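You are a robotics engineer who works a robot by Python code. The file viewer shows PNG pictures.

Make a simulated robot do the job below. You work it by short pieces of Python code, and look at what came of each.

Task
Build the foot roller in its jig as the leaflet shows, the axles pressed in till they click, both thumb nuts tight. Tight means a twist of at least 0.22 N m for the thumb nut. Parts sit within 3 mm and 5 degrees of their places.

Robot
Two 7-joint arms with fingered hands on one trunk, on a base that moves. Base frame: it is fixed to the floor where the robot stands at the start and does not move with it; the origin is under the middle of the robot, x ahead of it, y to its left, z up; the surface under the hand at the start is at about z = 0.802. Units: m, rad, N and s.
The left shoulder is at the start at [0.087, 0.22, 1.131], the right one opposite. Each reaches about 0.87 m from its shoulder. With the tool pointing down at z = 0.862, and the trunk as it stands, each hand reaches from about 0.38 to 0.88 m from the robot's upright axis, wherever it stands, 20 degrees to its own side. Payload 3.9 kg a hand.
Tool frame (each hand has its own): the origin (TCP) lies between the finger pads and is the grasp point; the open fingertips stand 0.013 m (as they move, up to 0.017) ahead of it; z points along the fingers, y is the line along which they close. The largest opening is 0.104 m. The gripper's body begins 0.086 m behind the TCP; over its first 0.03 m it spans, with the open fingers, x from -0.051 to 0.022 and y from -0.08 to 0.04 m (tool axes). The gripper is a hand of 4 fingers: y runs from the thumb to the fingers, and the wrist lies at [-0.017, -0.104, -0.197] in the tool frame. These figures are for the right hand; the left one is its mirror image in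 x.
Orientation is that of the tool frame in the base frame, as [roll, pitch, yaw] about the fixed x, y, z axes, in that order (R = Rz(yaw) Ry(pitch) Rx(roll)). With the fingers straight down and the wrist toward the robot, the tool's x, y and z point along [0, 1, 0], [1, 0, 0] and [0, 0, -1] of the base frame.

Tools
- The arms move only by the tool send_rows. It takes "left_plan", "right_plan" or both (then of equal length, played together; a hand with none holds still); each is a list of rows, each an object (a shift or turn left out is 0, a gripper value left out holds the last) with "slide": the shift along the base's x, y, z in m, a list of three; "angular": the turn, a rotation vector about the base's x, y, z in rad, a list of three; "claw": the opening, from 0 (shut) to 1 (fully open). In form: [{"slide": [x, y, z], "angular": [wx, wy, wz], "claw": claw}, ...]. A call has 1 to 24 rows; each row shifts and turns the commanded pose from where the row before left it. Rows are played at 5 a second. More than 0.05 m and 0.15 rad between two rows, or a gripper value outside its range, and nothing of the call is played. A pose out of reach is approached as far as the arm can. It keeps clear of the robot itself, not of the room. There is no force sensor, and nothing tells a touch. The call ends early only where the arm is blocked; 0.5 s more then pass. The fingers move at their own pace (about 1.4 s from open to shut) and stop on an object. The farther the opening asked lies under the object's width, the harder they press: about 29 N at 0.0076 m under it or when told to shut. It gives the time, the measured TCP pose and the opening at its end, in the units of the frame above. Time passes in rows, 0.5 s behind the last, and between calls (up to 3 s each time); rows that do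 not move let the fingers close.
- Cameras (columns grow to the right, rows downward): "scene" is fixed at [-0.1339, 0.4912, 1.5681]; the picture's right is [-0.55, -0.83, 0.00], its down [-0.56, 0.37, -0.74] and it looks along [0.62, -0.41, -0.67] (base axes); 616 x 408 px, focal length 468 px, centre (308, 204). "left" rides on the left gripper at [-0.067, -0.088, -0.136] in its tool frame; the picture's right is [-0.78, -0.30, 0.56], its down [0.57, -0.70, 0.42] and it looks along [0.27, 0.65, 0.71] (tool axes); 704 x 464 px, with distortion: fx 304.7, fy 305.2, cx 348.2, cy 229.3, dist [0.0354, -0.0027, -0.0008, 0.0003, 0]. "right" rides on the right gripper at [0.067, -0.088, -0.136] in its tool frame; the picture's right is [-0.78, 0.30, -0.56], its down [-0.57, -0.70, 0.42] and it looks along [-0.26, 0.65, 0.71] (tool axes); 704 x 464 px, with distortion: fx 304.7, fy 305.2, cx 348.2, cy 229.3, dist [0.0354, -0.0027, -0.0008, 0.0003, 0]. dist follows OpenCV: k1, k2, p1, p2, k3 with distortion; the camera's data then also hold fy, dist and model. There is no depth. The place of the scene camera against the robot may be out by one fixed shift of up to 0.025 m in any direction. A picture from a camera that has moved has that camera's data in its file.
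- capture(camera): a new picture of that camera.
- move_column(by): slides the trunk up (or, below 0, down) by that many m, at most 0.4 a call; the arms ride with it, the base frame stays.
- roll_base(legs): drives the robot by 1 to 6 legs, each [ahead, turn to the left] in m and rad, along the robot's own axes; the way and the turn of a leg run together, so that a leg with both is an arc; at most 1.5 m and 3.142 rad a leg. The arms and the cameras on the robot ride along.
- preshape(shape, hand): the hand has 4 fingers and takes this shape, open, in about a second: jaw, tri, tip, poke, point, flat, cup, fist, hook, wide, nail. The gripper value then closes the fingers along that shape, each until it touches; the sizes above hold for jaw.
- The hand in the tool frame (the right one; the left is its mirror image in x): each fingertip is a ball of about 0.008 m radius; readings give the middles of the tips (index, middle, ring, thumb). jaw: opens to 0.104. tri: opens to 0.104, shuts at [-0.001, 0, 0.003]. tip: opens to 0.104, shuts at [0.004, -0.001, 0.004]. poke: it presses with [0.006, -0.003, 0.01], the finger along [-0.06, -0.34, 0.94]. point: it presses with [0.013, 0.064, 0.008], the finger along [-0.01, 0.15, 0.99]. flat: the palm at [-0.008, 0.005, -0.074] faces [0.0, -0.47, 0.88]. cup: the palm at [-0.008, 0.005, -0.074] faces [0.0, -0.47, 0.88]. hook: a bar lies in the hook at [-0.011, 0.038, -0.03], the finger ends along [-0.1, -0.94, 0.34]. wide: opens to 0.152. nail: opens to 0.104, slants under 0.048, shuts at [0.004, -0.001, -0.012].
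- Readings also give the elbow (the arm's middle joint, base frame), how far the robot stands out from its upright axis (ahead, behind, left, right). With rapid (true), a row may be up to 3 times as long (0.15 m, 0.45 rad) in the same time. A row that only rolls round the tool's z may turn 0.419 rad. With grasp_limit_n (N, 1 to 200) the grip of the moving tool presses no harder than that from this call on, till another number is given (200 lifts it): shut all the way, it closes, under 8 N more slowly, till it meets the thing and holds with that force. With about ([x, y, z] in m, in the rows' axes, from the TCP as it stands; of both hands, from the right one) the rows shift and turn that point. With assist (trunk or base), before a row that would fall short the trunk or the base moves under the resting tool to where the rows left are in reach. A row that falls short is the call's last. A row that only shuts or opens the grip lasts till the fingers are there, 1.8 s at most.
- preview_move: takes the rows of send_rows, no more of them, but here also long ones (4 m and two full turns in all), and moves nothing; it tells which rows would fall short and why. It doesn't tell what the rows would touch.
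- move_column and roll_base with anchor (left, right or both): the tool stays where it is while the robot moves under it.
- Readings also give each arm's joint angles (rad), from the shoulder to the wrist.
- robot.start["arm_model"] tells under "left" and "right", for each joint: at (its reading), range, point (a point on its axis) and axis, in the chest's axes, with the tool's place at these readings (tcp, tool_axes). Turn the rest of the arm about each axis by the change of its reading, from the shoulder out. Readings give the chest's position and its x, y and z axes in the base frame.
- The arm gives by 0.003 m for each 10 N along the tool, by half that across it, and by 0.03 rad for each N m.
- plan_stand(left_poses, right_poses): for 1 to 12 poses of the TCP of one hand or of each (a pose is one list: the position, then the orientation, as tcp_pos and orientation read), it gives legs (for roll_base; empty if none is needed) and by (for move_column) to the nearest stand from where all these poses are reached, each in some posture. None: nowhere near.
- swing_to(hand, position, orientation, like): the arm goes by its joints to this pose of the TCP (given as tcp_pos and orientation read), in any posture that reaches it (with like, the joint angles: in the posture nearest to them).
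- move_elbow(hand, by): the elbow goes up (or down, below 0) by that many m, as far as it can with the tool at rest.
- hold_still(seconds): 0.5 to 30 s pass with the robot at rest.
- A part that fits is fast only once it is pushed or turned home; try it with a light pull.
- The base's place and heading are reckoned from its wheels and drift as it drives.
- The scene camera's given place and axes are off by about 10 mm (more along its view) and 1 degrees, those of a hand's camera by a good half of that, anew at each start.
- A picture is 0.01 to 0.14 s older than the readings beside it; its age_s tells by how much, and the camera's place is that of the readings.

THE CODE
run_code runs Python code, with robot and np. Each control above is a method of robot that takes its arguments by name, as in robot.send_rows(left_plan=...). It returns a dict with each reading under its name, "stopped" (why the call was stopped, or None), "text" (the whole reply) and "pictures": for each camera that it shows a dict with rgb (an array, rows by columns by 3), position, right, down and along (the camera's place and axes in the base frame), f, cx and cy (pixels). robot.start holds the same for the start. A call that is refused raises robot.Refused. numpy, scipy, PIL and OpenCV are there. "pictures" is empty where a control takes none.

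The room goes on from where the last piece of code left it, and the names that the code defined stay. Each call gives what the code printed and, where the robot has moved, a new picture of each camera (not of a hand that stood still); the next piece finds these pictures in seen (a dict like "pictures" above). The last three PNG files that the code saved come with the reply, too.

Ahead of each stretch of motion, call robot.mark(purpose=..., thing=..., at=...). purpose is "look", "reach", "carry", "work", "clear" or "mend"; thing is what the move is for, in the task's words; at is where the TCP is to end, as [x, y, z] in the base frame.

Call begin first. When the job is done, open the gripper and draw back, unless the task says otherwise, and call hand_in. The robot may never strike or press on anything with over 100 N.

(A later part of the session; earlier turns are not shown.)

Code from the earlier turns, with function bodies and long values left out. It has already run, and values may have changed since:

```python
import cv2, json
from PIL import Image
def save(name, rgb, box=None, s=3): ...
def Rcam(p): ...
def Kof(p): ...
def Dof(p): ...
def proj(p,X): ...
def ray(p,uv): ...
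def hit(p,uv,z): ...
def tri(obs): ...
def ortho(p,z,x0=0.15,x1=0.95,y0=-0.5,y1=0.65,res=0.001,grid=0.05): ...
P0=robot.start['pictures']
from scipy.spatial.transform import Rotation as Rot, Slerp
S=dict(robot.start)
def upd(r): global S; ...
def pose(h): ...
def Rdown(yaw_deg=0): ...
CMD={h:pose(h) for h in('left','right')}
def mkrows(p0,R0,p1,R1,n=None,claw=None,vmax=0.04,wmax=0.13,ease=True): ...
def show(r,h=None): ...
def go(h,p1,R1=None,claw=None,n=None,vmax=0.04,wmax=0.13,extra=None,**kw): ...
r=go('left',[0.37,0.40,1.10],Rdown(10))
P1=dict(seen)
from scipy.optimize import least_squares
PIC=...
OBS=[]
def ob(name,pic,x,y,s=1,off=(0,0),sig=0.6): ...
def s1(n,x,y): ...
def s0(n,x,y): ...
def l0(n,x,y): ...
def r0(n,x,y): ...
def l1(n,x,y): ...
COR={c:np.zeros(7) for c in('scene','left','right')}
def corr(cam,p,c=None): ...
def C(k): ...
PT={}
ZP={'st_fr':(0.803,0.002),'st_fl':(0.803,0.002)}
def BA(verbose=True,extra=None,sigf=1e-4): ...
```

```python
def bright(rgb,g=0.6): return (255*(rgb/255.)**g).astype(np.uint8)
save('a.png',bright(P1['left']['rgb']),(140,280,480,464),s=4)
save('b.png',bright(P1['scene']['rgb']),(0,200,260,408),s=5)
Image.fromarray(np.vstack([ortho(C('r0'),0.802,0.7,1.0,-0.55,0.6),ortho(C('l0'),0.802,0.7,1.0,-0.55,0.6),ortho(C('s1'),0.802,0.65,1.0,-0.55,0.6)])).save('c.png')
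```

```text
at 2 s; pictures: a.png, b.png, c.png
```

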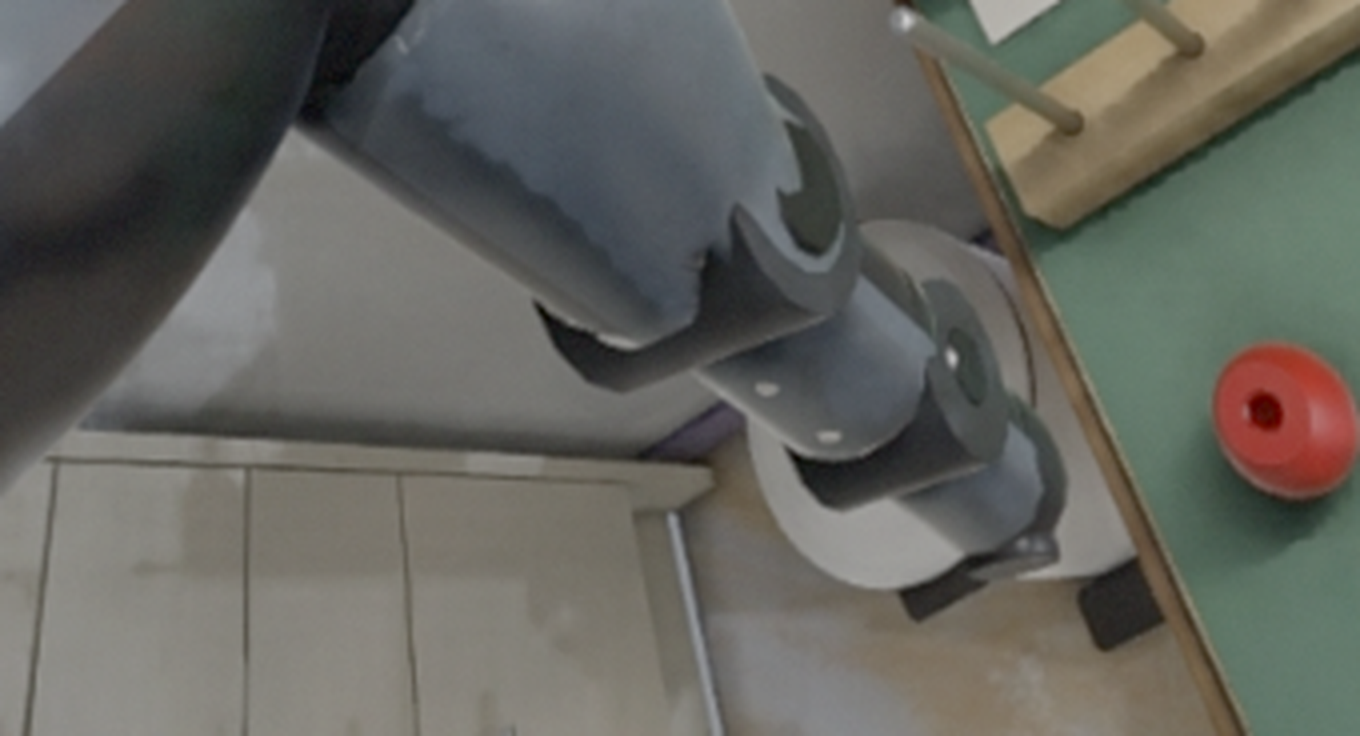

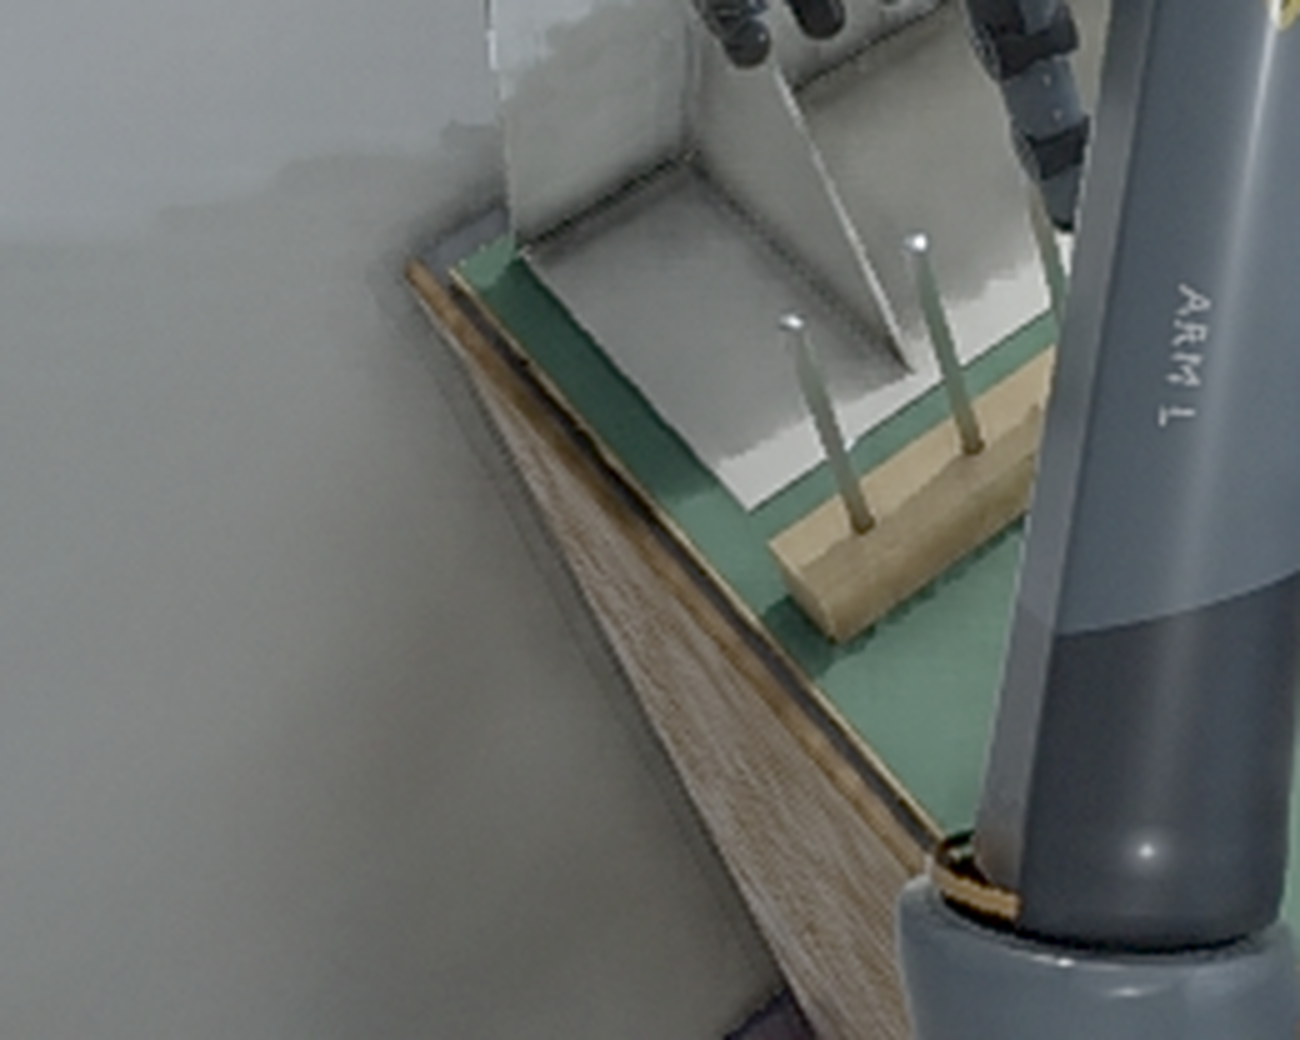

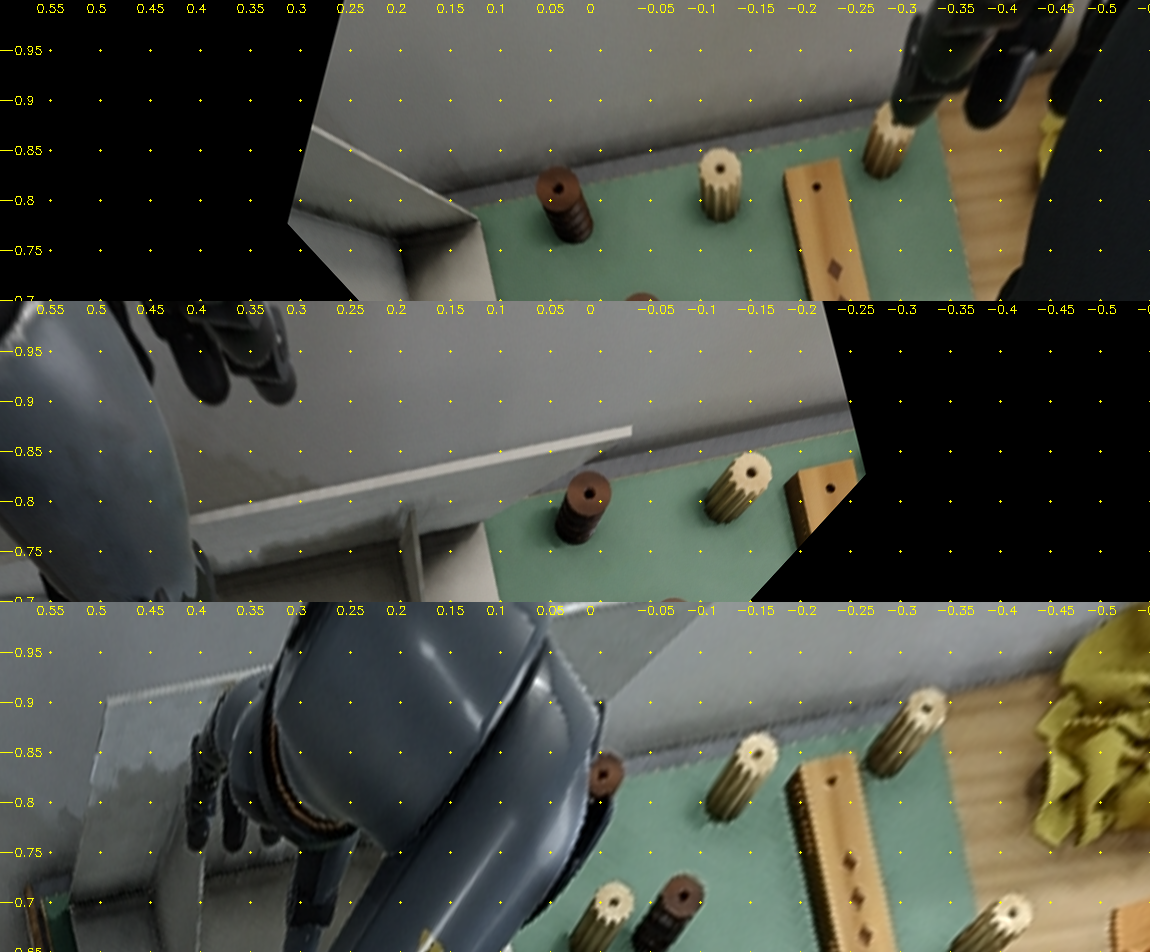

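```python
th=np.arctan(0.2); U=np.array([np.cos(th),np.sin(th),0]); V=np.array([-np.sin(th),np.cos(th),0])
print('table edge u',np.array([0.842,0,0])@U)
for uv,z in [((745,432),0),((705,460),0),((720,405),0.08),((640,455),0.08),((990,235),0.08)]:
    X=hit(C('l1'),(140+uv[0]/4,280+uv[1]/4),z); print(np.round(X,3),X@U)
for uv,z in [((725,1038),0.08),((785,990),0.08)]:
    X=hit(C('s1'),(uv[0]/5,200+uv[1]/5),z); print(np.round(X,3),X@U)
for n in ['st_tr','st_br','st_fl','st_fr']: print(n,PT[n]@U,PT[n]@V,PT[n][2])
X=hit(C('s1'),(60+147/4,60+527/4),1.069);print('tl',X,X@U,X@V)
AM=robot.start['arm_model']
def fk(h,q,chest=None,full=False):
    m=AM[h]; chest=np.array(S['chest position']) if chest is None else np.array(chest)
    R=np.eye(3);t=np.zeros(3);pts=[];axs=[]
    for i in range(7):
        a=np.array(m['axis'][i]);a=a/np.linalg.norm(a);p=np.array(m['point'][i])
        pts.append(R@p+t+chest);axs.append(R@a)
        Ri=Rot.from_rotvec(a*(q[i]-m['at'][i])).as_matrix()
        t=t+R@(p-Ri@p);R=R@Ri
    P=R@np.array(m['tcp'])+t+chest; RR=R@np.array(m['tool_axes']).T
    return (P,RR,np.array(pts),np.array(axs)) if full else (P,RR)
P,RR,pts,axs=fk('left',S['left_joint angles'],full=True);print(P,RR,pts,S['left_tcp_pos'])
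def ik(h,P,R,q0,chest=None,wq=0.002,margin=0.03):
    rg=np.array(AM[h]['range']);Rm=R.as_matrix() if isinstance(R,Rot) else R
    def f(q):
        p,r=fk(h,q,chest)
        return np.concatenate([p-P,0.2*Rot.from_matrix(r@Rm.T).as_rotvec(),wq*(q-q0)])
    s=least_squares(f,np.clip(q0,rg[:,0]+margin+1e-3,rg[:,1]-margin-1e-3),bounds=(rg[:,0]+margin,rg[:,1]-margin))
    return s.x,np.linalg.norm(s.fun[:6])
```

```text
table edge u 0.8256489289317547
[0.577 1.229 0.   ] 0.8063312501615226
[0.562 1.288 0.   ] 0.8033879676683401
[0.591 1.199 0.08 ] 0.8150817896779369
[0.569 1.315 0.08 ] 0.815713988222459
[0.663 0.842 0.08 ] 0.815443383602442
[0.712 0.623 0.08 ] 0.8205643682661307
[0.721 0.58  0.08 ] 0.8207454276990315
st_tr 0.6330173415860987 -0.03812846882787713 1.0688008127776236
st_br 0.7825599444673305 -0.03613997388817592 0.8066652403346101
st_fl 0.5934343527793008 0.3834925356650158 0.8030347053382488
st_fr 0.5933995080156655 -0.03800477558273564 0.8044928243759352
tl [0.54529965 0.49829775 1.069     ] 0.6324345318921295 0.3816790842950976
[0.36813587 0.39753589 1.10028831] [[-0.17356161  0.98482253 -0.00104548]
 [ 0.98482035  0.17355852 -0.00253027]
 [-0.00231035 -0.00146874 -0.99999628]] [[0.0701     0.153      1.1212    ]
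 [0.06368655 0.2222567  1.12217328]
 [0.04765592 0.30328285 1.09577115]
 [0.03100913 0.5026391  1.05274839]
 [0.10685769 0.4689786  1.12968042]
 [0.26255262 0.39645851 1.29692406]
 [0.29509722 0.40208718 1.25296968]] [0.3683, 0.3983, 1.1013]
at 2 s; pictures: none, as the robot has not moved
```

```python
maskL=np.zeros((464,704),np.uint8)
cv2.fillPoly(maskL,[np.array([(0,232),(35,247),(130,200),(160,185),(250,155),(280,165),(350,208),(352,222),(325,240),(305,250),(335,305),(355,340),(385,360),(408,400),(405,422),(370,437),(360,415),(290,380),(270,350),(215,312),(150,385),(105,430),(95,464),(0,464)])],1)
pad=400
free=np.zeros((464+2*pad,704+2*pad),np.uint8); free[pad:-pad,pad:-pad]=1-maskL
sdf=cv2.distanceTransform(free,cv2.DIST_L2,5)-cv2.distanceTransform(1-free,cv2.DIST_L2,5)
CT={}
for h,k in(('left','l0'),('right','r0')):
    p=np.array(robot.start[h+'_tcp_pos']);R=Rot.from_euler('xyz',robot.start[h+'_orientation']).as_matrix()
    CT[h]=(R.T@(PIC[k][1]['position']-p),R.T@Rcam(PIC[k][1]))
print(CT)
def camat(h,P,R):
    R=R.as_matrix() if isinstance(R,Rot) else R
    q=dict(PIC['l0' if h=='left' else 'r0'][1]); q['position']=np.array(P)+R@CT[h][0]; M=R@CT[h][1]
    q['right'],q['down'],q['along']=M.T; return corr(h,q)
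Z=np.array([0,0,1.])
def leaf(a,b): # a 0..1 along v, b 0..1 from top to bottom
    a=np.asarray(a)[...,None];b=np.asarray(b)[...,None]
    return U*(0.635+0.15*b)+V*(-0.038+0.421*a)+Z*(1.069-0.262*b)
A,B=np.meshgrid(np.linspace(0.03,0.97,7),np.linspace(0.05,0.95,5));A=A.ravel();B=B.ravel()
LP=leaf(A,B);LPa=leaf(A+0.001/0.421,B);LPb=leaf(A,B+0.001/0.302)
HB=np.array([[x,y,z] for x in(-0.025,0.051) for y in(-0.069,0,0.075) for z in(-0.129,-0.06,0.012)])
def spheres(h,q,chest=None):
    P,R,pts,axs=fk(h,q,chest,True)
    hb=HB*np.array([1 if h=='left' else -1,1,1])
    c=[P+hb@R.T,[P+R@CT[h][0]],[pts[5]],[pts[6]],[pts[3]],[pts[3]+(pts[5]-pts[3])*t for t in(.25,.5,.75)]]
    r=[0]*len(hb)+[0.04,0.075,0.06,0.07,0.055,0.05,0.05]
    return np.vstack(c),np.array(r),P,R
def dplate(c):
    t0=leaf(0.,0.);e1=V;e2=leaf(0.,1.)-t0;L=np.linalg.norm(e2);e2=e2/L
    d=c-t0;a=np.clip(d@e1,0,0.421);b=np.clip(d@e2,0,L)
    return np.linalg.norm(d-a[:,None]*e1-b[:,None]*e2,axis=1)
from scipy.ndimage import map_coordinates
from scipy.optimize import minimize
rgL=np.array(AM['left']['range'])
def score(q,det=False):
    c,r,P,R=spheres('left',q)
    wall=(0.82-c@U-r).min(); pl=(dplate(c)-r).min(); low=(c[:,2]-r).min()
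    cam=camat('left',P,R); uv=proj(cam,LP); J=np.stack([proj(cam,LPa)-uv,proj(cam,LPb)-uv],2)
    sv=np.linalg.svd(J,compute_uv=False)
    s=map_coordinates(sdf,[np.clip(uv[:,1]+pad,0,1263),np.clip(uv[:,0]+pad,0,1503)],order=1)
    n=np.array([0.866*U+0.5*Z])[0]; front=(cam['position']-LP[0])@n
    cost=np.mean(np.minimum(np.maximum(0,10-s),200))/10-np.mean(np.log(sv[:,1]+1e-3))+200*max(0,0.04-wall)+200*max(0,0.04-pl)+100*max(0,1.09-low)+50*max(0,0.05-front)
    cost+=20*np.sum(np.maximum(0,rgL[:,0]+0.12-q)+np.maximum(0,q-rgL[:,1]+0.12))
    cost+=0.02*np.sum((q-qn)**2)
    if det: return dict(wall=wall,pl=pl,low=low,vis=np.mean(s>0),sv=sv.mean(0),svmin=sv[:,1].min(),P=P,rpy=Rot.from_matrix(R).as_euler('xyz'),camu=cam['position']@U,camv=cam['position']@V,camz=cam['position'][2])
    return cost
qn=np.array(robot.start['left_joint angles'])
import time;t0=time.time();res=[]
rng=np.random.default_rng(0)
for yaw in(-135,-90,-45,0,45,90,135,180):
    for vv in(0.05,0.3):
        a=np.array([0,0.6,0.8]);Rf=Rot.from_euler('z',yaw+11,degrees=True)*Rdown(0)*Rot.from_euler('x',np.arctan2(.6,.8))
        W=U*0.68+V*vv+Z*1.36
        q0,e=ik('left',W-Rf.apply([0.017,-0.104,-0.197]),Rf,qn)
        s=minimize(score,q0,method='Nelder-Mead',options=dict(maxfev=900,initial_simplex=np.vstack([q0,q0+0.15*np.eye(7)])))
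        res.append((s.fun,s.x,yaw,vv))
    if time.time()-t0>100:break
res.sort(key=lambda t:t[0])
np.set_printoptions(precision=4,suppress=True,linewidth=160)
for f,q,y,vv in res[:8]: print(round(f,2),y,vv,np.round(q,2),{k:np.round(v,3) for k,v in score(q,True).items()})
print(time.time()-t0)
```

```text
{'left': (array([-0.0679574 , -0.08749458, -0.13770388]), array([[-0.77622769,  0.57149199,  0.26609745],
       [-0.29634483, -0.70335796,  0.64611536],
       [ 0.5563823 ,  0.4227382 ,  0.71539918]])), 'right': (array([ 0.06528189, -0.08793124, -0.13610118]), array([[-0.77741564, -0.57113123, -0.2635177 ],
       [ 0.29586784, -0.70178997,  0.64795511],
       [-0.55490239,  0.42588551,  0.71472788]]))}
0.72 0 0.3 [ 2.22  1.13 -2.1   1.1   2.32 -1.89  1.68] {'wall': np.float64(0.047), 'pl': np.float64(0.04), 'low': np.float64(1.1), 'vis': np.float64(1.0), 'sv': array([1.097, 0.589]), 'svmin': np.float64(0.322), 'P': array([0.578, 0.331, 1.161]), 'rpy': array([-2.455, -0.207,  3.004]), 'camu': np.float64(0.734), 'camv': np.float64(0.197), 'camz': np.float64(1.303)}
0.74 135 0.05 [ 2.24  1.01 -2.03  1.14  2.38 -1.89  2.5 ] {'wall': np.float64(0.043), 'pl': np.float64(0.04), 'low': np.float64(1.109), 'vis': np.float64(1.0), 'sv': array([0.991, 0.595]), 'svmin': np.float64(0.371), 'P': array([0.603, 0.257, 1.16 ]), 'rpy': array([-2.629, -0.192, -2.628]), 'camu': np.float64(0.738), 'camv': np.float64(0.157), 'camz': np.float64(1.305)}
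0.87 135 0.3 [ 1.48  1.33 -0.87  1.43  1.94 -1.89  2.52] {'wall': np.float64(0.06), 'pl': np.float64(0.04), 'low': np.float64(1.09), 'vis': np.float64(1.0), 'sv': array([0.953, 0.487]), 'svmin': np.float64(0.247), 'P': array([0.608, 0.291, 1.157]), 'rpy': array([-2.249, -0.05 , -2.789]), 'camu': np.float64(0.721), 'camv': np.float64(0.23), 'camz': np.float64(1.306)}
0.9 90 0.05 [ 1.75  1.24 -1.24  1.21  2.27 -1.87  1.72] {'wall': np.float64(0.064), 'pl': np.float64(0.04), 'low': np.float64(1.098), 'vis': np.float64(0.943), 'sv': array([1.006, 0.517]), 'svmin': np.float64(0.29), 'P': array([0.586, 0.236, 1.172]), 'rpy': array([-2.064,  0.044,  2.746]), 'camu': np.float64(0.718), 'camv': np.float64(0.147), 'camz': np.float64(1.316)}
1.16 45 0.3 [ 1.79  1.25 -1.42  0.6   1.92 -1.89  1.11] {'wall': np.float64(0.045), 'pl': np.float64(0.057), 'low': np.float64(1.093), 'vis': np.float64(0.971), 'sv': array([0.968, 0.416]), 'svmin': np.float64(0.218), 'P': array([0.595, 0.496, 1.164]), 'rpy': array([-2.319,  0.169,  2.881]), 'camu': np.float64(0.737), 'camv': np.float64(0.389), 'camz': np.float64(1.33)}
1.2 90 0.3 [ 1.48  1.5  -0.96  1.08  1.85 -1.89  1.38] {'wall': np.float64(0.082), 'pl': np.float64(0.04), 'low': np.float64(1.091), 'vis': np.float64(1.0), 'sv': array([0.932, 0.354]), 'svmin': np.float64(0.179), 'P': array([0.566, 0.484, 1.164]), 'rpy': array([-2.307,  0.213,  2.928]), 'camu': np.float64(0.699), 'camv': np.float64(0.39), 'camz': np.float64(1.331)}
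1.3 180 0.3 [ 2.44  0.61 -2.39  1.17  2.74 -1.79 -2.76] {'wall': np.float64(0.115), 'pl': np.float64(0.059), 'low': np.float64(1.093), 'vis': np.float64(1.0), 'sv': array([1.131, 0.481]), 'svmin': np.float64(0.276), 'P': array([0.586, 0.178, 1.134]), 'rpy': array([-2.824,  0.145, -1.691]), 'camu': np.float64(0.66), 'camv': np.float64(0.091), 'camz': np.float64(1.3)}
1.33 45 0.05 [ 2.03  0.8  -1.29  0.72  2.12 -1.89  1.95] {'wall': np.float64(0.044), 'pl': np.float64(0.132), 'low': np.float64(1.201), 'vis': np.float64(0.943), 'sv': array([0.812, 0.384]), 'svmin': np.float64(0.24), 'P': array([0.653, 0.125, 1.276]), 'rpy': array([-2.152,  0.113,  2.974]), 'camu': np.float64(0.738), 'camv': np.float64(0.039), 'camz': np.float64(1.429)}
25.5612576007843
at 2 s; pictures: none, as the robot has not moved
```

```python
def path(h,wps,vmax=0.04,wmax=0.13,blend=0.35,start=None):
    """wps: list of (pos,Rot or None,claw or None). Returns rows and poses; corners rounded by Chaikin-like cut."""
    p0,R0=CMD[h] if start is None else start
    Ps=[np.array(p0)];Rs=[R0];Cs=[None]
    for w in wps:
        Ps.append(np.array(w[0],float));Rs.append(w[1] if len(w)>1 and w[1] is not None else Rs[-1]);Cs.append(w[2] if len(w)>2 else None)
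    L=[max(np.linalg.norm(Ps[i+1]-Ps[i])/vmax,(Rs[i+1]*Rs[i].inv()).magnitude()/wmax,0.3) for i in range(len(wps))]
    T=np.concatenate([[0],np.cumsum(L)]); sl=Slerp(T,Rot.concatenate(Rs)); Pa=np.array(Ps)
    n=int(np.ceil(T[-1]))+(1 if T[-1]>1.5 else 0)
    wt=np.ones(n)
    if n>=3: wt[0]=wt[-1]=0.5
    ts=np.concatenate([[0],np.cumsum(wt)])/wt.sum()*T[-1]; ts=np.clip(ts,0,T[-1])
    def pos(t): return np.array([np.interp(t,T,Pa[:,k]) for k in range(3)])
    poses=[]
    for t in ts:
        w=min(blend*2,t,T[-1]-t)
        poses.append((np.mean([pos(t+d) for d in np.linspace(-w,w,5)],0),sl(t)))
    rows=[]
    for i in range(1,len(poses)):
        r={'slide':(poses[i][0]-poses[i-1][0]).tolist(),'angular':(poses[i][1]*poses[i-1][1].inv()).as_rotvec().tolist()}
        seg=min(np.searchsorted(T,ts[i]-1e-9),len(Cs)-1)
        if Cs[seg] is not None: r['claw']=float(Cs[seg])
        rows.append(r)
    return rows,poses
def handclear(h,P,R):
    hb=HB*np.array([1 if h=='left' else -1,1,1]); sx=1 if h=='left' else -1
    c=np.vstack([P+R.apply(hb),[P+R.apply(CT[h][0])],[P+R.apply([0.017*sx,-0.104,-0.197])]]);r=np.array([0]*len(hb)+[0.04,0.075])
    return round((0.82-c@U-r).min(),3),round((dplate(c)-r).min(),3)
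Rl=Rot.from_euler('xyz',[-2.455,-0.207,3.004]);Pl=np.array([0.578,0.331,1.168])
Rm=Slerp([0,1],Rot.concatenate([CMD['left'][1],Rl]))(0.45)
rows,poses=path('left',[([0.46,0.37,1.18],Rm),(Pl,Rl)])
print(len(rows),[handclear('left',*p) for p in poses])
print(robot.preview_move(left_plan=rows)['text'])
```

```text
13 [(np.float64(0.303), np.float64(0.119)), (np.float64(0.292), np.float64(0.113)), (np.float64(0.267), np.float64(0.101)), (np.float64(0.244), np.float64(0.091)), (np.float64(0.223), np.float64(0.086)), (np.float64(0.204), np.float64(0.084)), (np.float64(0.186), np.float64(0.082)), (np.float64(0.169), np.float64(0.074)), (np.float64(0.154), np.float64(0.064)), (np.float64(0.141), np.float64(0.057)), (np.float64(0.119), np.float64(0.051)), (np.float64(0.089), np.float64(0.047)), (np.float64(0.061), np.float64(0.046)), (np.float64(0.048), np.float64(0.046))]
left hand would fall short: row 12, 13 (row 12: joint 1, 2, 6 at its end (1 is at the shoulder); short by 0.019 m and 0.122 rad; another posture of the arm reaches the last pose; with assist the robot looks for a place from which the rows are in reach)
left fingertips at the last pose, as now bent (base frame): [[0.587, 0.373, 1.127], [0.565, 0.376, 1.13], [0.542, 0.382, 1.138], [0.579, 0.283, 1.205]]
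at 2 s; pictures: scene
```

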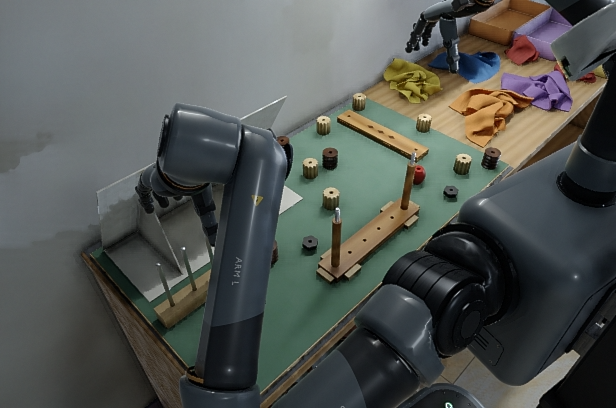

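```python
def best_margin(h,P,R,dz,tries=3,q0=None):
    rg=np.array(AM[h]['range']);ch=np.array([0,0,1.123+dz]);Rm=R.as_matrix()
    q0=np.array(AM[h]['at']) if q0 is None else q0
    def f(q):
        p,r=fk(h,q,ch);m=np.minimum(q-rg[:,0],rg[:,1]-q)
        return np.concatenate([p-P,0.2*Rot.from_matrix(r@Rm.T).as_rotvec(),0.01*np.maximum(0,0.5-m),0.0003*(q-q0)])
    s=least_squares(f,np.clip(q0,rg[:,0]+.02,rg[:,1]-.02),bounds=(rg[:,0],rg[:,1]))
    m=np.minimum(s.x-rg[:,0],rg[:,1]-s.x)
    return (round(m.min(),2),int(m.argmin())+1) if np.linalg.norm(s.fun[:6])<0.002 else ('X',round(np.linalg.norm(s.fun[:3]),3))
tests=[('left',[0.578,0.331,1.168],Rl),('left',[0.452,0.457,0.93],Rdown(11)),('left',[0.35,0.424,0.83],Rdown(11)),('left',[0.38,0.09,0.94],Rdown(11)),('left',[0.38,0.09,0.94],Rdown(-35)),('left',[0.408,-0.045,0.94],Rdown(11)),('left',[0.408,-0.045,1.02],Rdown(11)),('left',[0.408,-0.045,1.0],Rdown(-35)),
('right',[0.408,-0.045,1.0],Rdown(11)),('right',[0.38,0.09,1.0],Rdown(11)),('right',[0.38,0.09,0.85],Rdown(11)),('right',[0.85,-0.29,0.83],Rdown(-10)),('right',[0.794,-0.12,0.83],Rdown(0)),('right',[0.774,0.026,0.83],Rdown(11)),('right',[0.44,-0.39,0.83],Rdown(0)),('right',[0.68,-0.24,0.812],Rdown(101)),('right',[0.68,-0.24,0.812],Rdown(-79)),('right',[0.395,0.02,0.98],Rdown(11))]
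for h,P,R in tests:
    print(h,P,round(np.degrees(R.as_euler('xyz')[2])-90),[best_margin(h,np.array(P),R,dz) for dz in(-0.05,0,0.06,0.12,0.2)])
```

```text
left [0.578, 0.331, 1.168] 82 [(np.float64(0.0), 6), (np.float64(0.13), 6), (np.float64(0.25), 6), (np.float64(0.37), 6), (np.float64(0.49), 6)]
left [0.452, 0.457, 0.93] 11 [(np.float64(0.15), 4), (np.float64(0.15), 4), (np.float64(0.24), 4), (np.float64(0.42), 4), (np.float64(0.49), 4)]
left [0.35, 0.424, 0.83] 11 [(np.float64(0.03), 2), (np.float64(0.16), 4), (np.float64(0.26), 4), (np.float64(0.43), 4), (np.float64(0.49), 1)]
left [0.38, 0.09, 0.94] 11 [('X', np.float64(0.037)), ('X', np.float64(0.041)), (np.float64(0.1), 4), (np.float64(0.16), 4), (np.float64(0.31), 4)]
left [0.38, 0.09, 0.94] -35 [('X', np.float64(0.034)), ('X', np.float64(0.012)), (np.float64(0.0), 4), (np.float64(0.02), 4), (np.float64(0.17), 4)]
left [0.408, -0.045, 0.94] 11 [(np.float64(0.11), 4), (np.float64(0.12), 4), (np.float64(0.16), 4), (np.float64(0.24), 4), (np.float64(0.4), 4)]
left [0.408, -0.045, 1.02] 11 [(np.float64(0.17), 4), (np.float64(0.13), 4), (np.float64(0.11), 4), (np.float64(0.14), 4), (np.float64(0.24), 4)]
left [0.408, -0.045, 1.0] -35 [(np.float64(0.07), 4), (np.float64(0.05), 4), (np.float64(0.06), 4), (np.float64(0.15), 4), (np.float64(0.34), 4)]
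right [0.408, -0.045, 1.0] 11 [(np.float64(0.25), 4), (np.float64(0.2), 4), (np.float64(0.19), 4), (np.float64(0.2), 4), (np.float64(0.27), 4)]
right [0.38, 0.09, 1.0] 11 [(np.float64(0.5), 4), (np.float64(0.45), 4), (np.float64(0.44), 4), (np.float64(0.46), 4), (np.float64(0.5), 5)]
right [0.38, 0.09, 0.85] 11 [(np.float64(0.45), 4), (np.float64(0.47), 4), (np.float64(0.5), 5), (np.float64(0.49), 5), (np.float64(0.45), 5)]
right [0.85, -0.29, 0.83] -10 [('X', np.float64(0.017)), ('X', np.float64(0.021)), ('X', np.float64(0.03)), ('X', np.float64(0.044)), ('X', np.float64(0.074))]
right [0.794, -0.12, 0.83] 0 [(np.float64(0.27), 7), (np.float64(0.25), 7), (np.float64(0.11), 7), ('X', np.float64(0.01)), ('X', np.float64(0.035))]
right [0.774, 0.026, 0.83] 11 [(np.float64(0.17), 7), (np.float64(0.08), 7), ('X', np.float64(0.007)), ('X', np.float64(0.019)), ('X', np.float64(0.046))]
right [0.44, -0.39, 0.83] 0 [(np.float64(0.21), 7), (np.float64(0.44), 7), (np.float64(0.52), 4), (np.float64(0.6), 5), (np.float64(0.5), 5)]
right [0.68, -0.24, 0.812] -259 [('X', np.float64(0.004)), ('X', np.float64(0.008)), ('X', np.float64(0.014)), ('X', np.float64(0.023)), ('X', np.float64(0.04))]
right [0.68, -0.24, 0.812] -79 [(np.float64(0.5), 6), (np.float64(0.5), 6), (np.float64(0.5), 6), (np.float64(0.5), 5), ('X', np.float64(0.008))]
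right [0.395, 0.02, 0.98] 11 [(np.float64(0.32), 4), (np.float64(0.3), 4), (np.float64(0.3), 4), (np.float64(0.33), 4), (np.float64(0.42), 4)]
at 2 s; pictures: none, as the robot has not moved
```

```python
robot.mark(purpose='look',thing='leaflet',at=Pl.tolist())
r=upd(robot.move_column(by=0.18)); show(r)
CMD={h:pose(h) for h in('left','right')}
rows,poses=path('left',[(Pl,Rl)])
print(len(rows),[tuple(map(float,handclear('left',*p))) for p in poses])
print(robot.preview_move(left_plan=rows)['text'])
```

```text
left [0.3704 0.3975 1.279 ] [-3.141  0.002  1.744] open 0.1035 q [-0.328, 1.239, 1.035, 2.489, 1.47, -1.773, 0.7] elb [0.0311, 0.5049, 1.2369]
right [ 0.5011 -0.1935  1.3116] [-3.142  0.001  1.571] open 0.1035 q [1.1, 1.326, -0.374, 1.93, -1.792, 1.716, -2.396] elb [0.2416, -0.4629, 1.3404]
t 5.1 stopped None chest [-0.0003, -0.0009, 1.3008]
13 [(0.303, 0.23), (0.291, 0.221), (0.266, 0.201), (0.243, 0.182), (0.221, 0.163), (0.201, 0.145), (0.183, 0.128), (0.166, 0.112), (0.152, 0.097), (0.139, 0.082), (0.118, 0.069), (0.089, 0.058), (0.061, 0.049), (0.048, 0.046)]
left hand would fall short: row 12, 13 (row 12: joint 1, 2 at its end (1 is at the shoulder); short by 0.005 m and 0.035 rad; another posture of the arm reaches the last pose; with assist the robot looks for a place from which the rows are in reach)
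left fingertips at the last pose, as now bent (base frame): [[0.586, 0.375, 1.129], [0.563, 0.378, 1.132], [0.541, 0.384, 1.14], [0.578, 0.285, 1.206]]
at 5 s; pictures: scene, right, left
```

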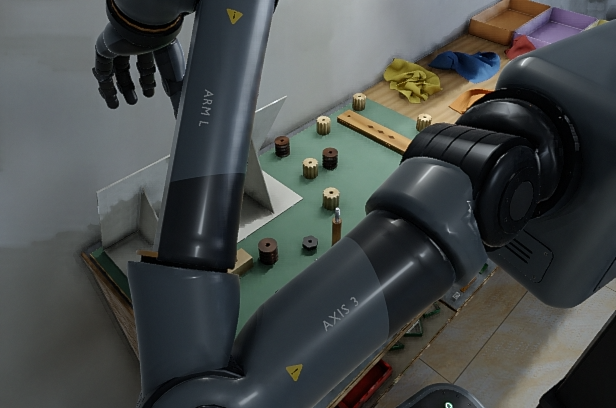

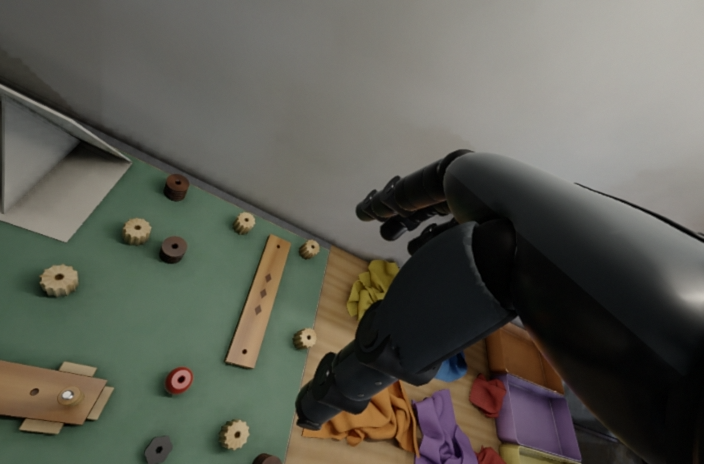

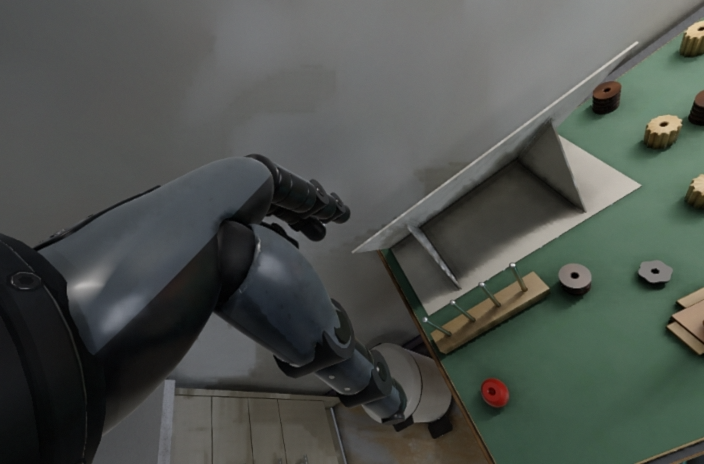

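```python
P2=dict(seen); PIC['l2']=('left',P2['left']); PIC['r2']=('right',P2['right']); PIC['s2']=('scene',P2['scene'])
sl=Slerp([0,1],Rot.concatenate([CMD['left'][1],Rl]))
for wp,f in [([0.55,0.33,1.22],0.2),([0.55,0.28,1.2],0.3),([0.56,0.25,1.2],0.45),([0.58,0.3,1.19],0.1)]:
    rows,poses=path('left',[(wp,sl(f)),(Pl,Rl)])
    print(wp,f,len(rows),np.min([handclear('left',*p) for p in poses],0),robot.preview_move(left_plan=rows)['text'].split('\n')[0])
```

```text
[0.55, 0.33, 1.22] 0.2 16 [0.048 0.046] every row is in reach
[0.55, 0.28, 1.2] 0.3 15 [0.048 0.046] left hand would fall short: row 14, 15 (row 14: joint 1, 2 at its end (1 is at the shoulder); short by 0.009 m and 0.122 rad; another posture of the arm reaches the last pose; with assist the robot looks for a place from which the rows are in reach)
[0.56, 0.25, 1.2] 0.45 14 [0.048 0.046] left hand would fall short: row 12, 13, 14 (row 12: joint 1, 2 at its end (1 is at the shoulder); short by 0.006 m and 0.052 rad; another posture of the arm reaches the last pose; with assist the robot looks for a place from which the rows are in reach)
[0.58, 0.3, 1.19] 0.1 18 [0.048 0.046] every row is in reach
at 5 s; pictures: scene
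```

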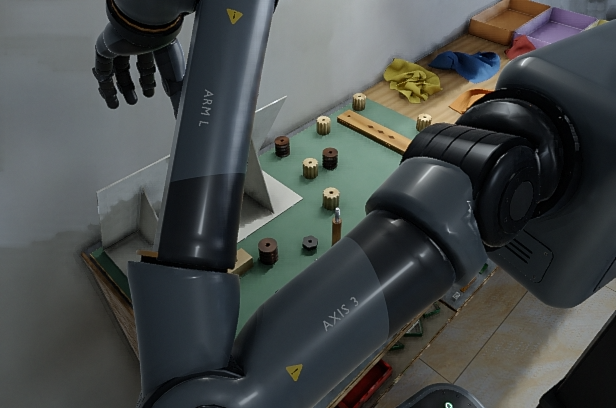

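```python
def run(h,wps,vmax=0.04,wmax=0.13,blend=0.35,pre=None,extra=None,check=True,quiet=False,**kw):
    rows,poses=path(h,wps,vmax,wmax,blend)
    rows=(pre or [])+rows+(extra or [])
    assert len(rows)<=24,len(rows)
    if check:
        t=robot.preview_move(**{h+'_plan':rows})['text'].split('\n')[0]
        if not t.startswith('every row'):
            print('NOT MOVED:',t); raise RuntimeError('preview')
    r=upd(robot.send_rows(**{h+'_plan':rows},**kw))
    CMD[h]=poses[-1]
    p,R=pose(h)
    if not quiet:
        print(len(rows),'rows; err mm',np.round((p-CMD[h][0])*1000,1),'rot',np.round((R*CMD[h][1].inv()).as_rotvec(),3)); show(r,h)
    if r['stopped']: print('STOPPED',r['text']); raise RuntimeError('stopped')
    return r
robot.mark(purpose='look',thing='leaflet',at=Pl.tolist())
r=run('left',[([0.56,0.33,1.21],sl(0.17)),(Pl,Rl)])
```

```text
16 rows; err mm [-1.4  0.4  0.2] rot [0.002 0.006 0.003]
left [0.5766 0.3314 1.1682] [-2.456 -0.213  3.007] open 0.1036 q [1.262, 1.276, -1.021, 1.473, 1.756, -1.894, 1.943] elb [0.2694, 0.4459, 1.3469]
t 9.3 stopped None chest [-0.0001, 0.0002, 1.3027]
at 9 s; pictures: scene, left
```

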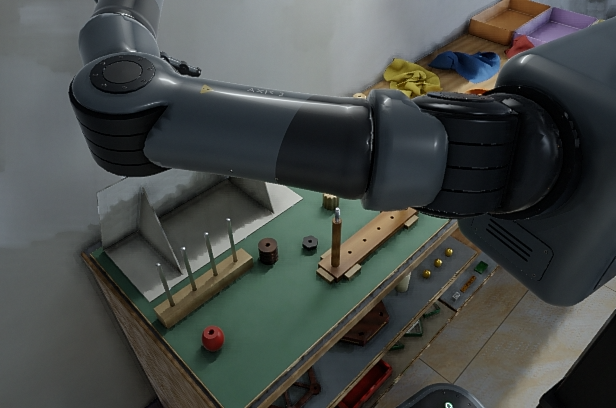

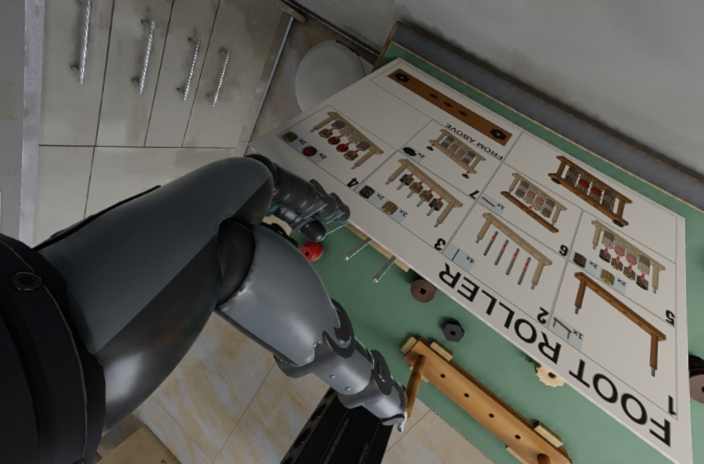

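```python
P3=dict(seen); PIC['l3']=('left',P3['left']); PIC['s3']=('scene',P3['scene'])
def avgcap(cam,n=4):
    ims=[];
    for i in range(n):
        r=robot.capture(camera=cam); p=r['pictures'][cam]; ims.append(p['rgb'].astype(np.float32))
    q=dict(p); q['rgbf']=np.mean(ims,0); q['rgb']=np.clip(q['rgbf']+0.5,0,255).astype(np.uint8); q['sd']=np.std(ims,0).mean(); q['clock']=r.get('clock'); return q
LF=avgcap('left',6); print(LF['sd'],LF['clock'])
cam=corr('left',LF)
W,H=2100,1500
a,b=np.meshgrid(np.linspace(-0.02,1.02,W),np.linspace(-0.02,1.04,H))
uv=proj(cam,leaf(a.ravel(),b.ravel())).astype(np.float32)
page=cv2.remap(LF['rgbf'],uv[:,0].reshape(H,W),uv[:,1].reshape(H,W),cv2.INTER_LANCZOS4)
page=np.clip(page*1.45,0,255).astype(np.uint8)
Image.fromarray(page).resize((1680,1200),Image.LANCZOS).save('a.png')
```

```text
4.0813804 None
at 9 s; pictures: a.png
```

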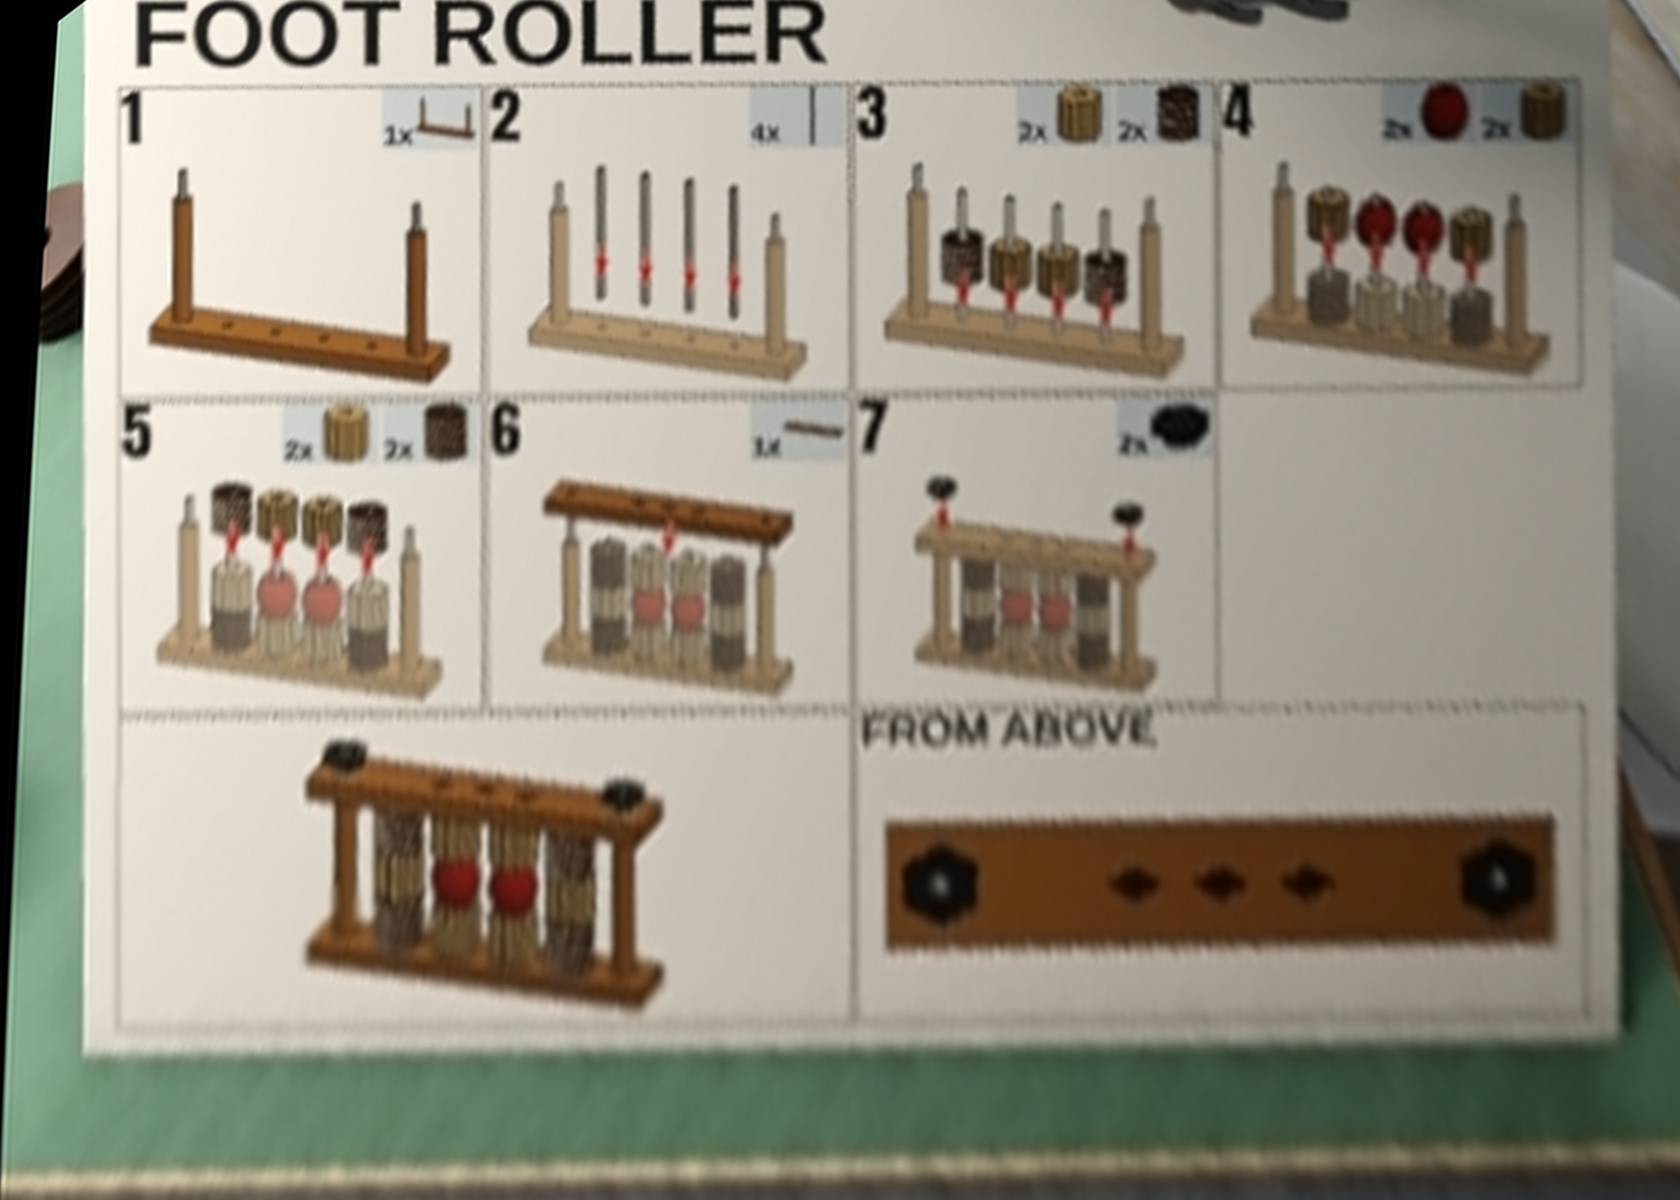

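```python
PIC['l3']=('left',LF)
SC3=avgcap('scene',6); PIC['s3']=('scene',SC3)
R2=avgcap('right',4); PIC['r2']=('right',R2)
def crop(rgb,box,s,name=None,g=0.8,marks=None,tick=10):
    x0,y0,x1,y1=[int(v) for v in box]
    im=np.array(Image.fromarray(bright(rgb,g)).crop((x0,y0,x1,y1)).resize(((x1-x0)*s,(y1-y0)*s),Image.BICUBIC))
    if marks is not None:
        for m in np.atleast_2d(marks):
            c=(int(round((m[0]-x0+0.5)*s-0.5)),int(round((m[1]-y0+0.5)*s-0.5)))
            if abs(c[0])<1e4: cv2.drawMarker(im,c,(0,255,255),cv2.MARKER_CROSS,7,1)
    if name: Image.fromarray(im).save(name)
    return im
crop(LF['rgb'],(290,210,590,464),5,'a.png')
crop(SC3['rgb'],(140,190,440,360),5,'b.png')
crop(R2['rgb'],(0,160,340,464),4,'c.png')
```

```text
at 9 s; pictures: a.png, b.png, c.png
```

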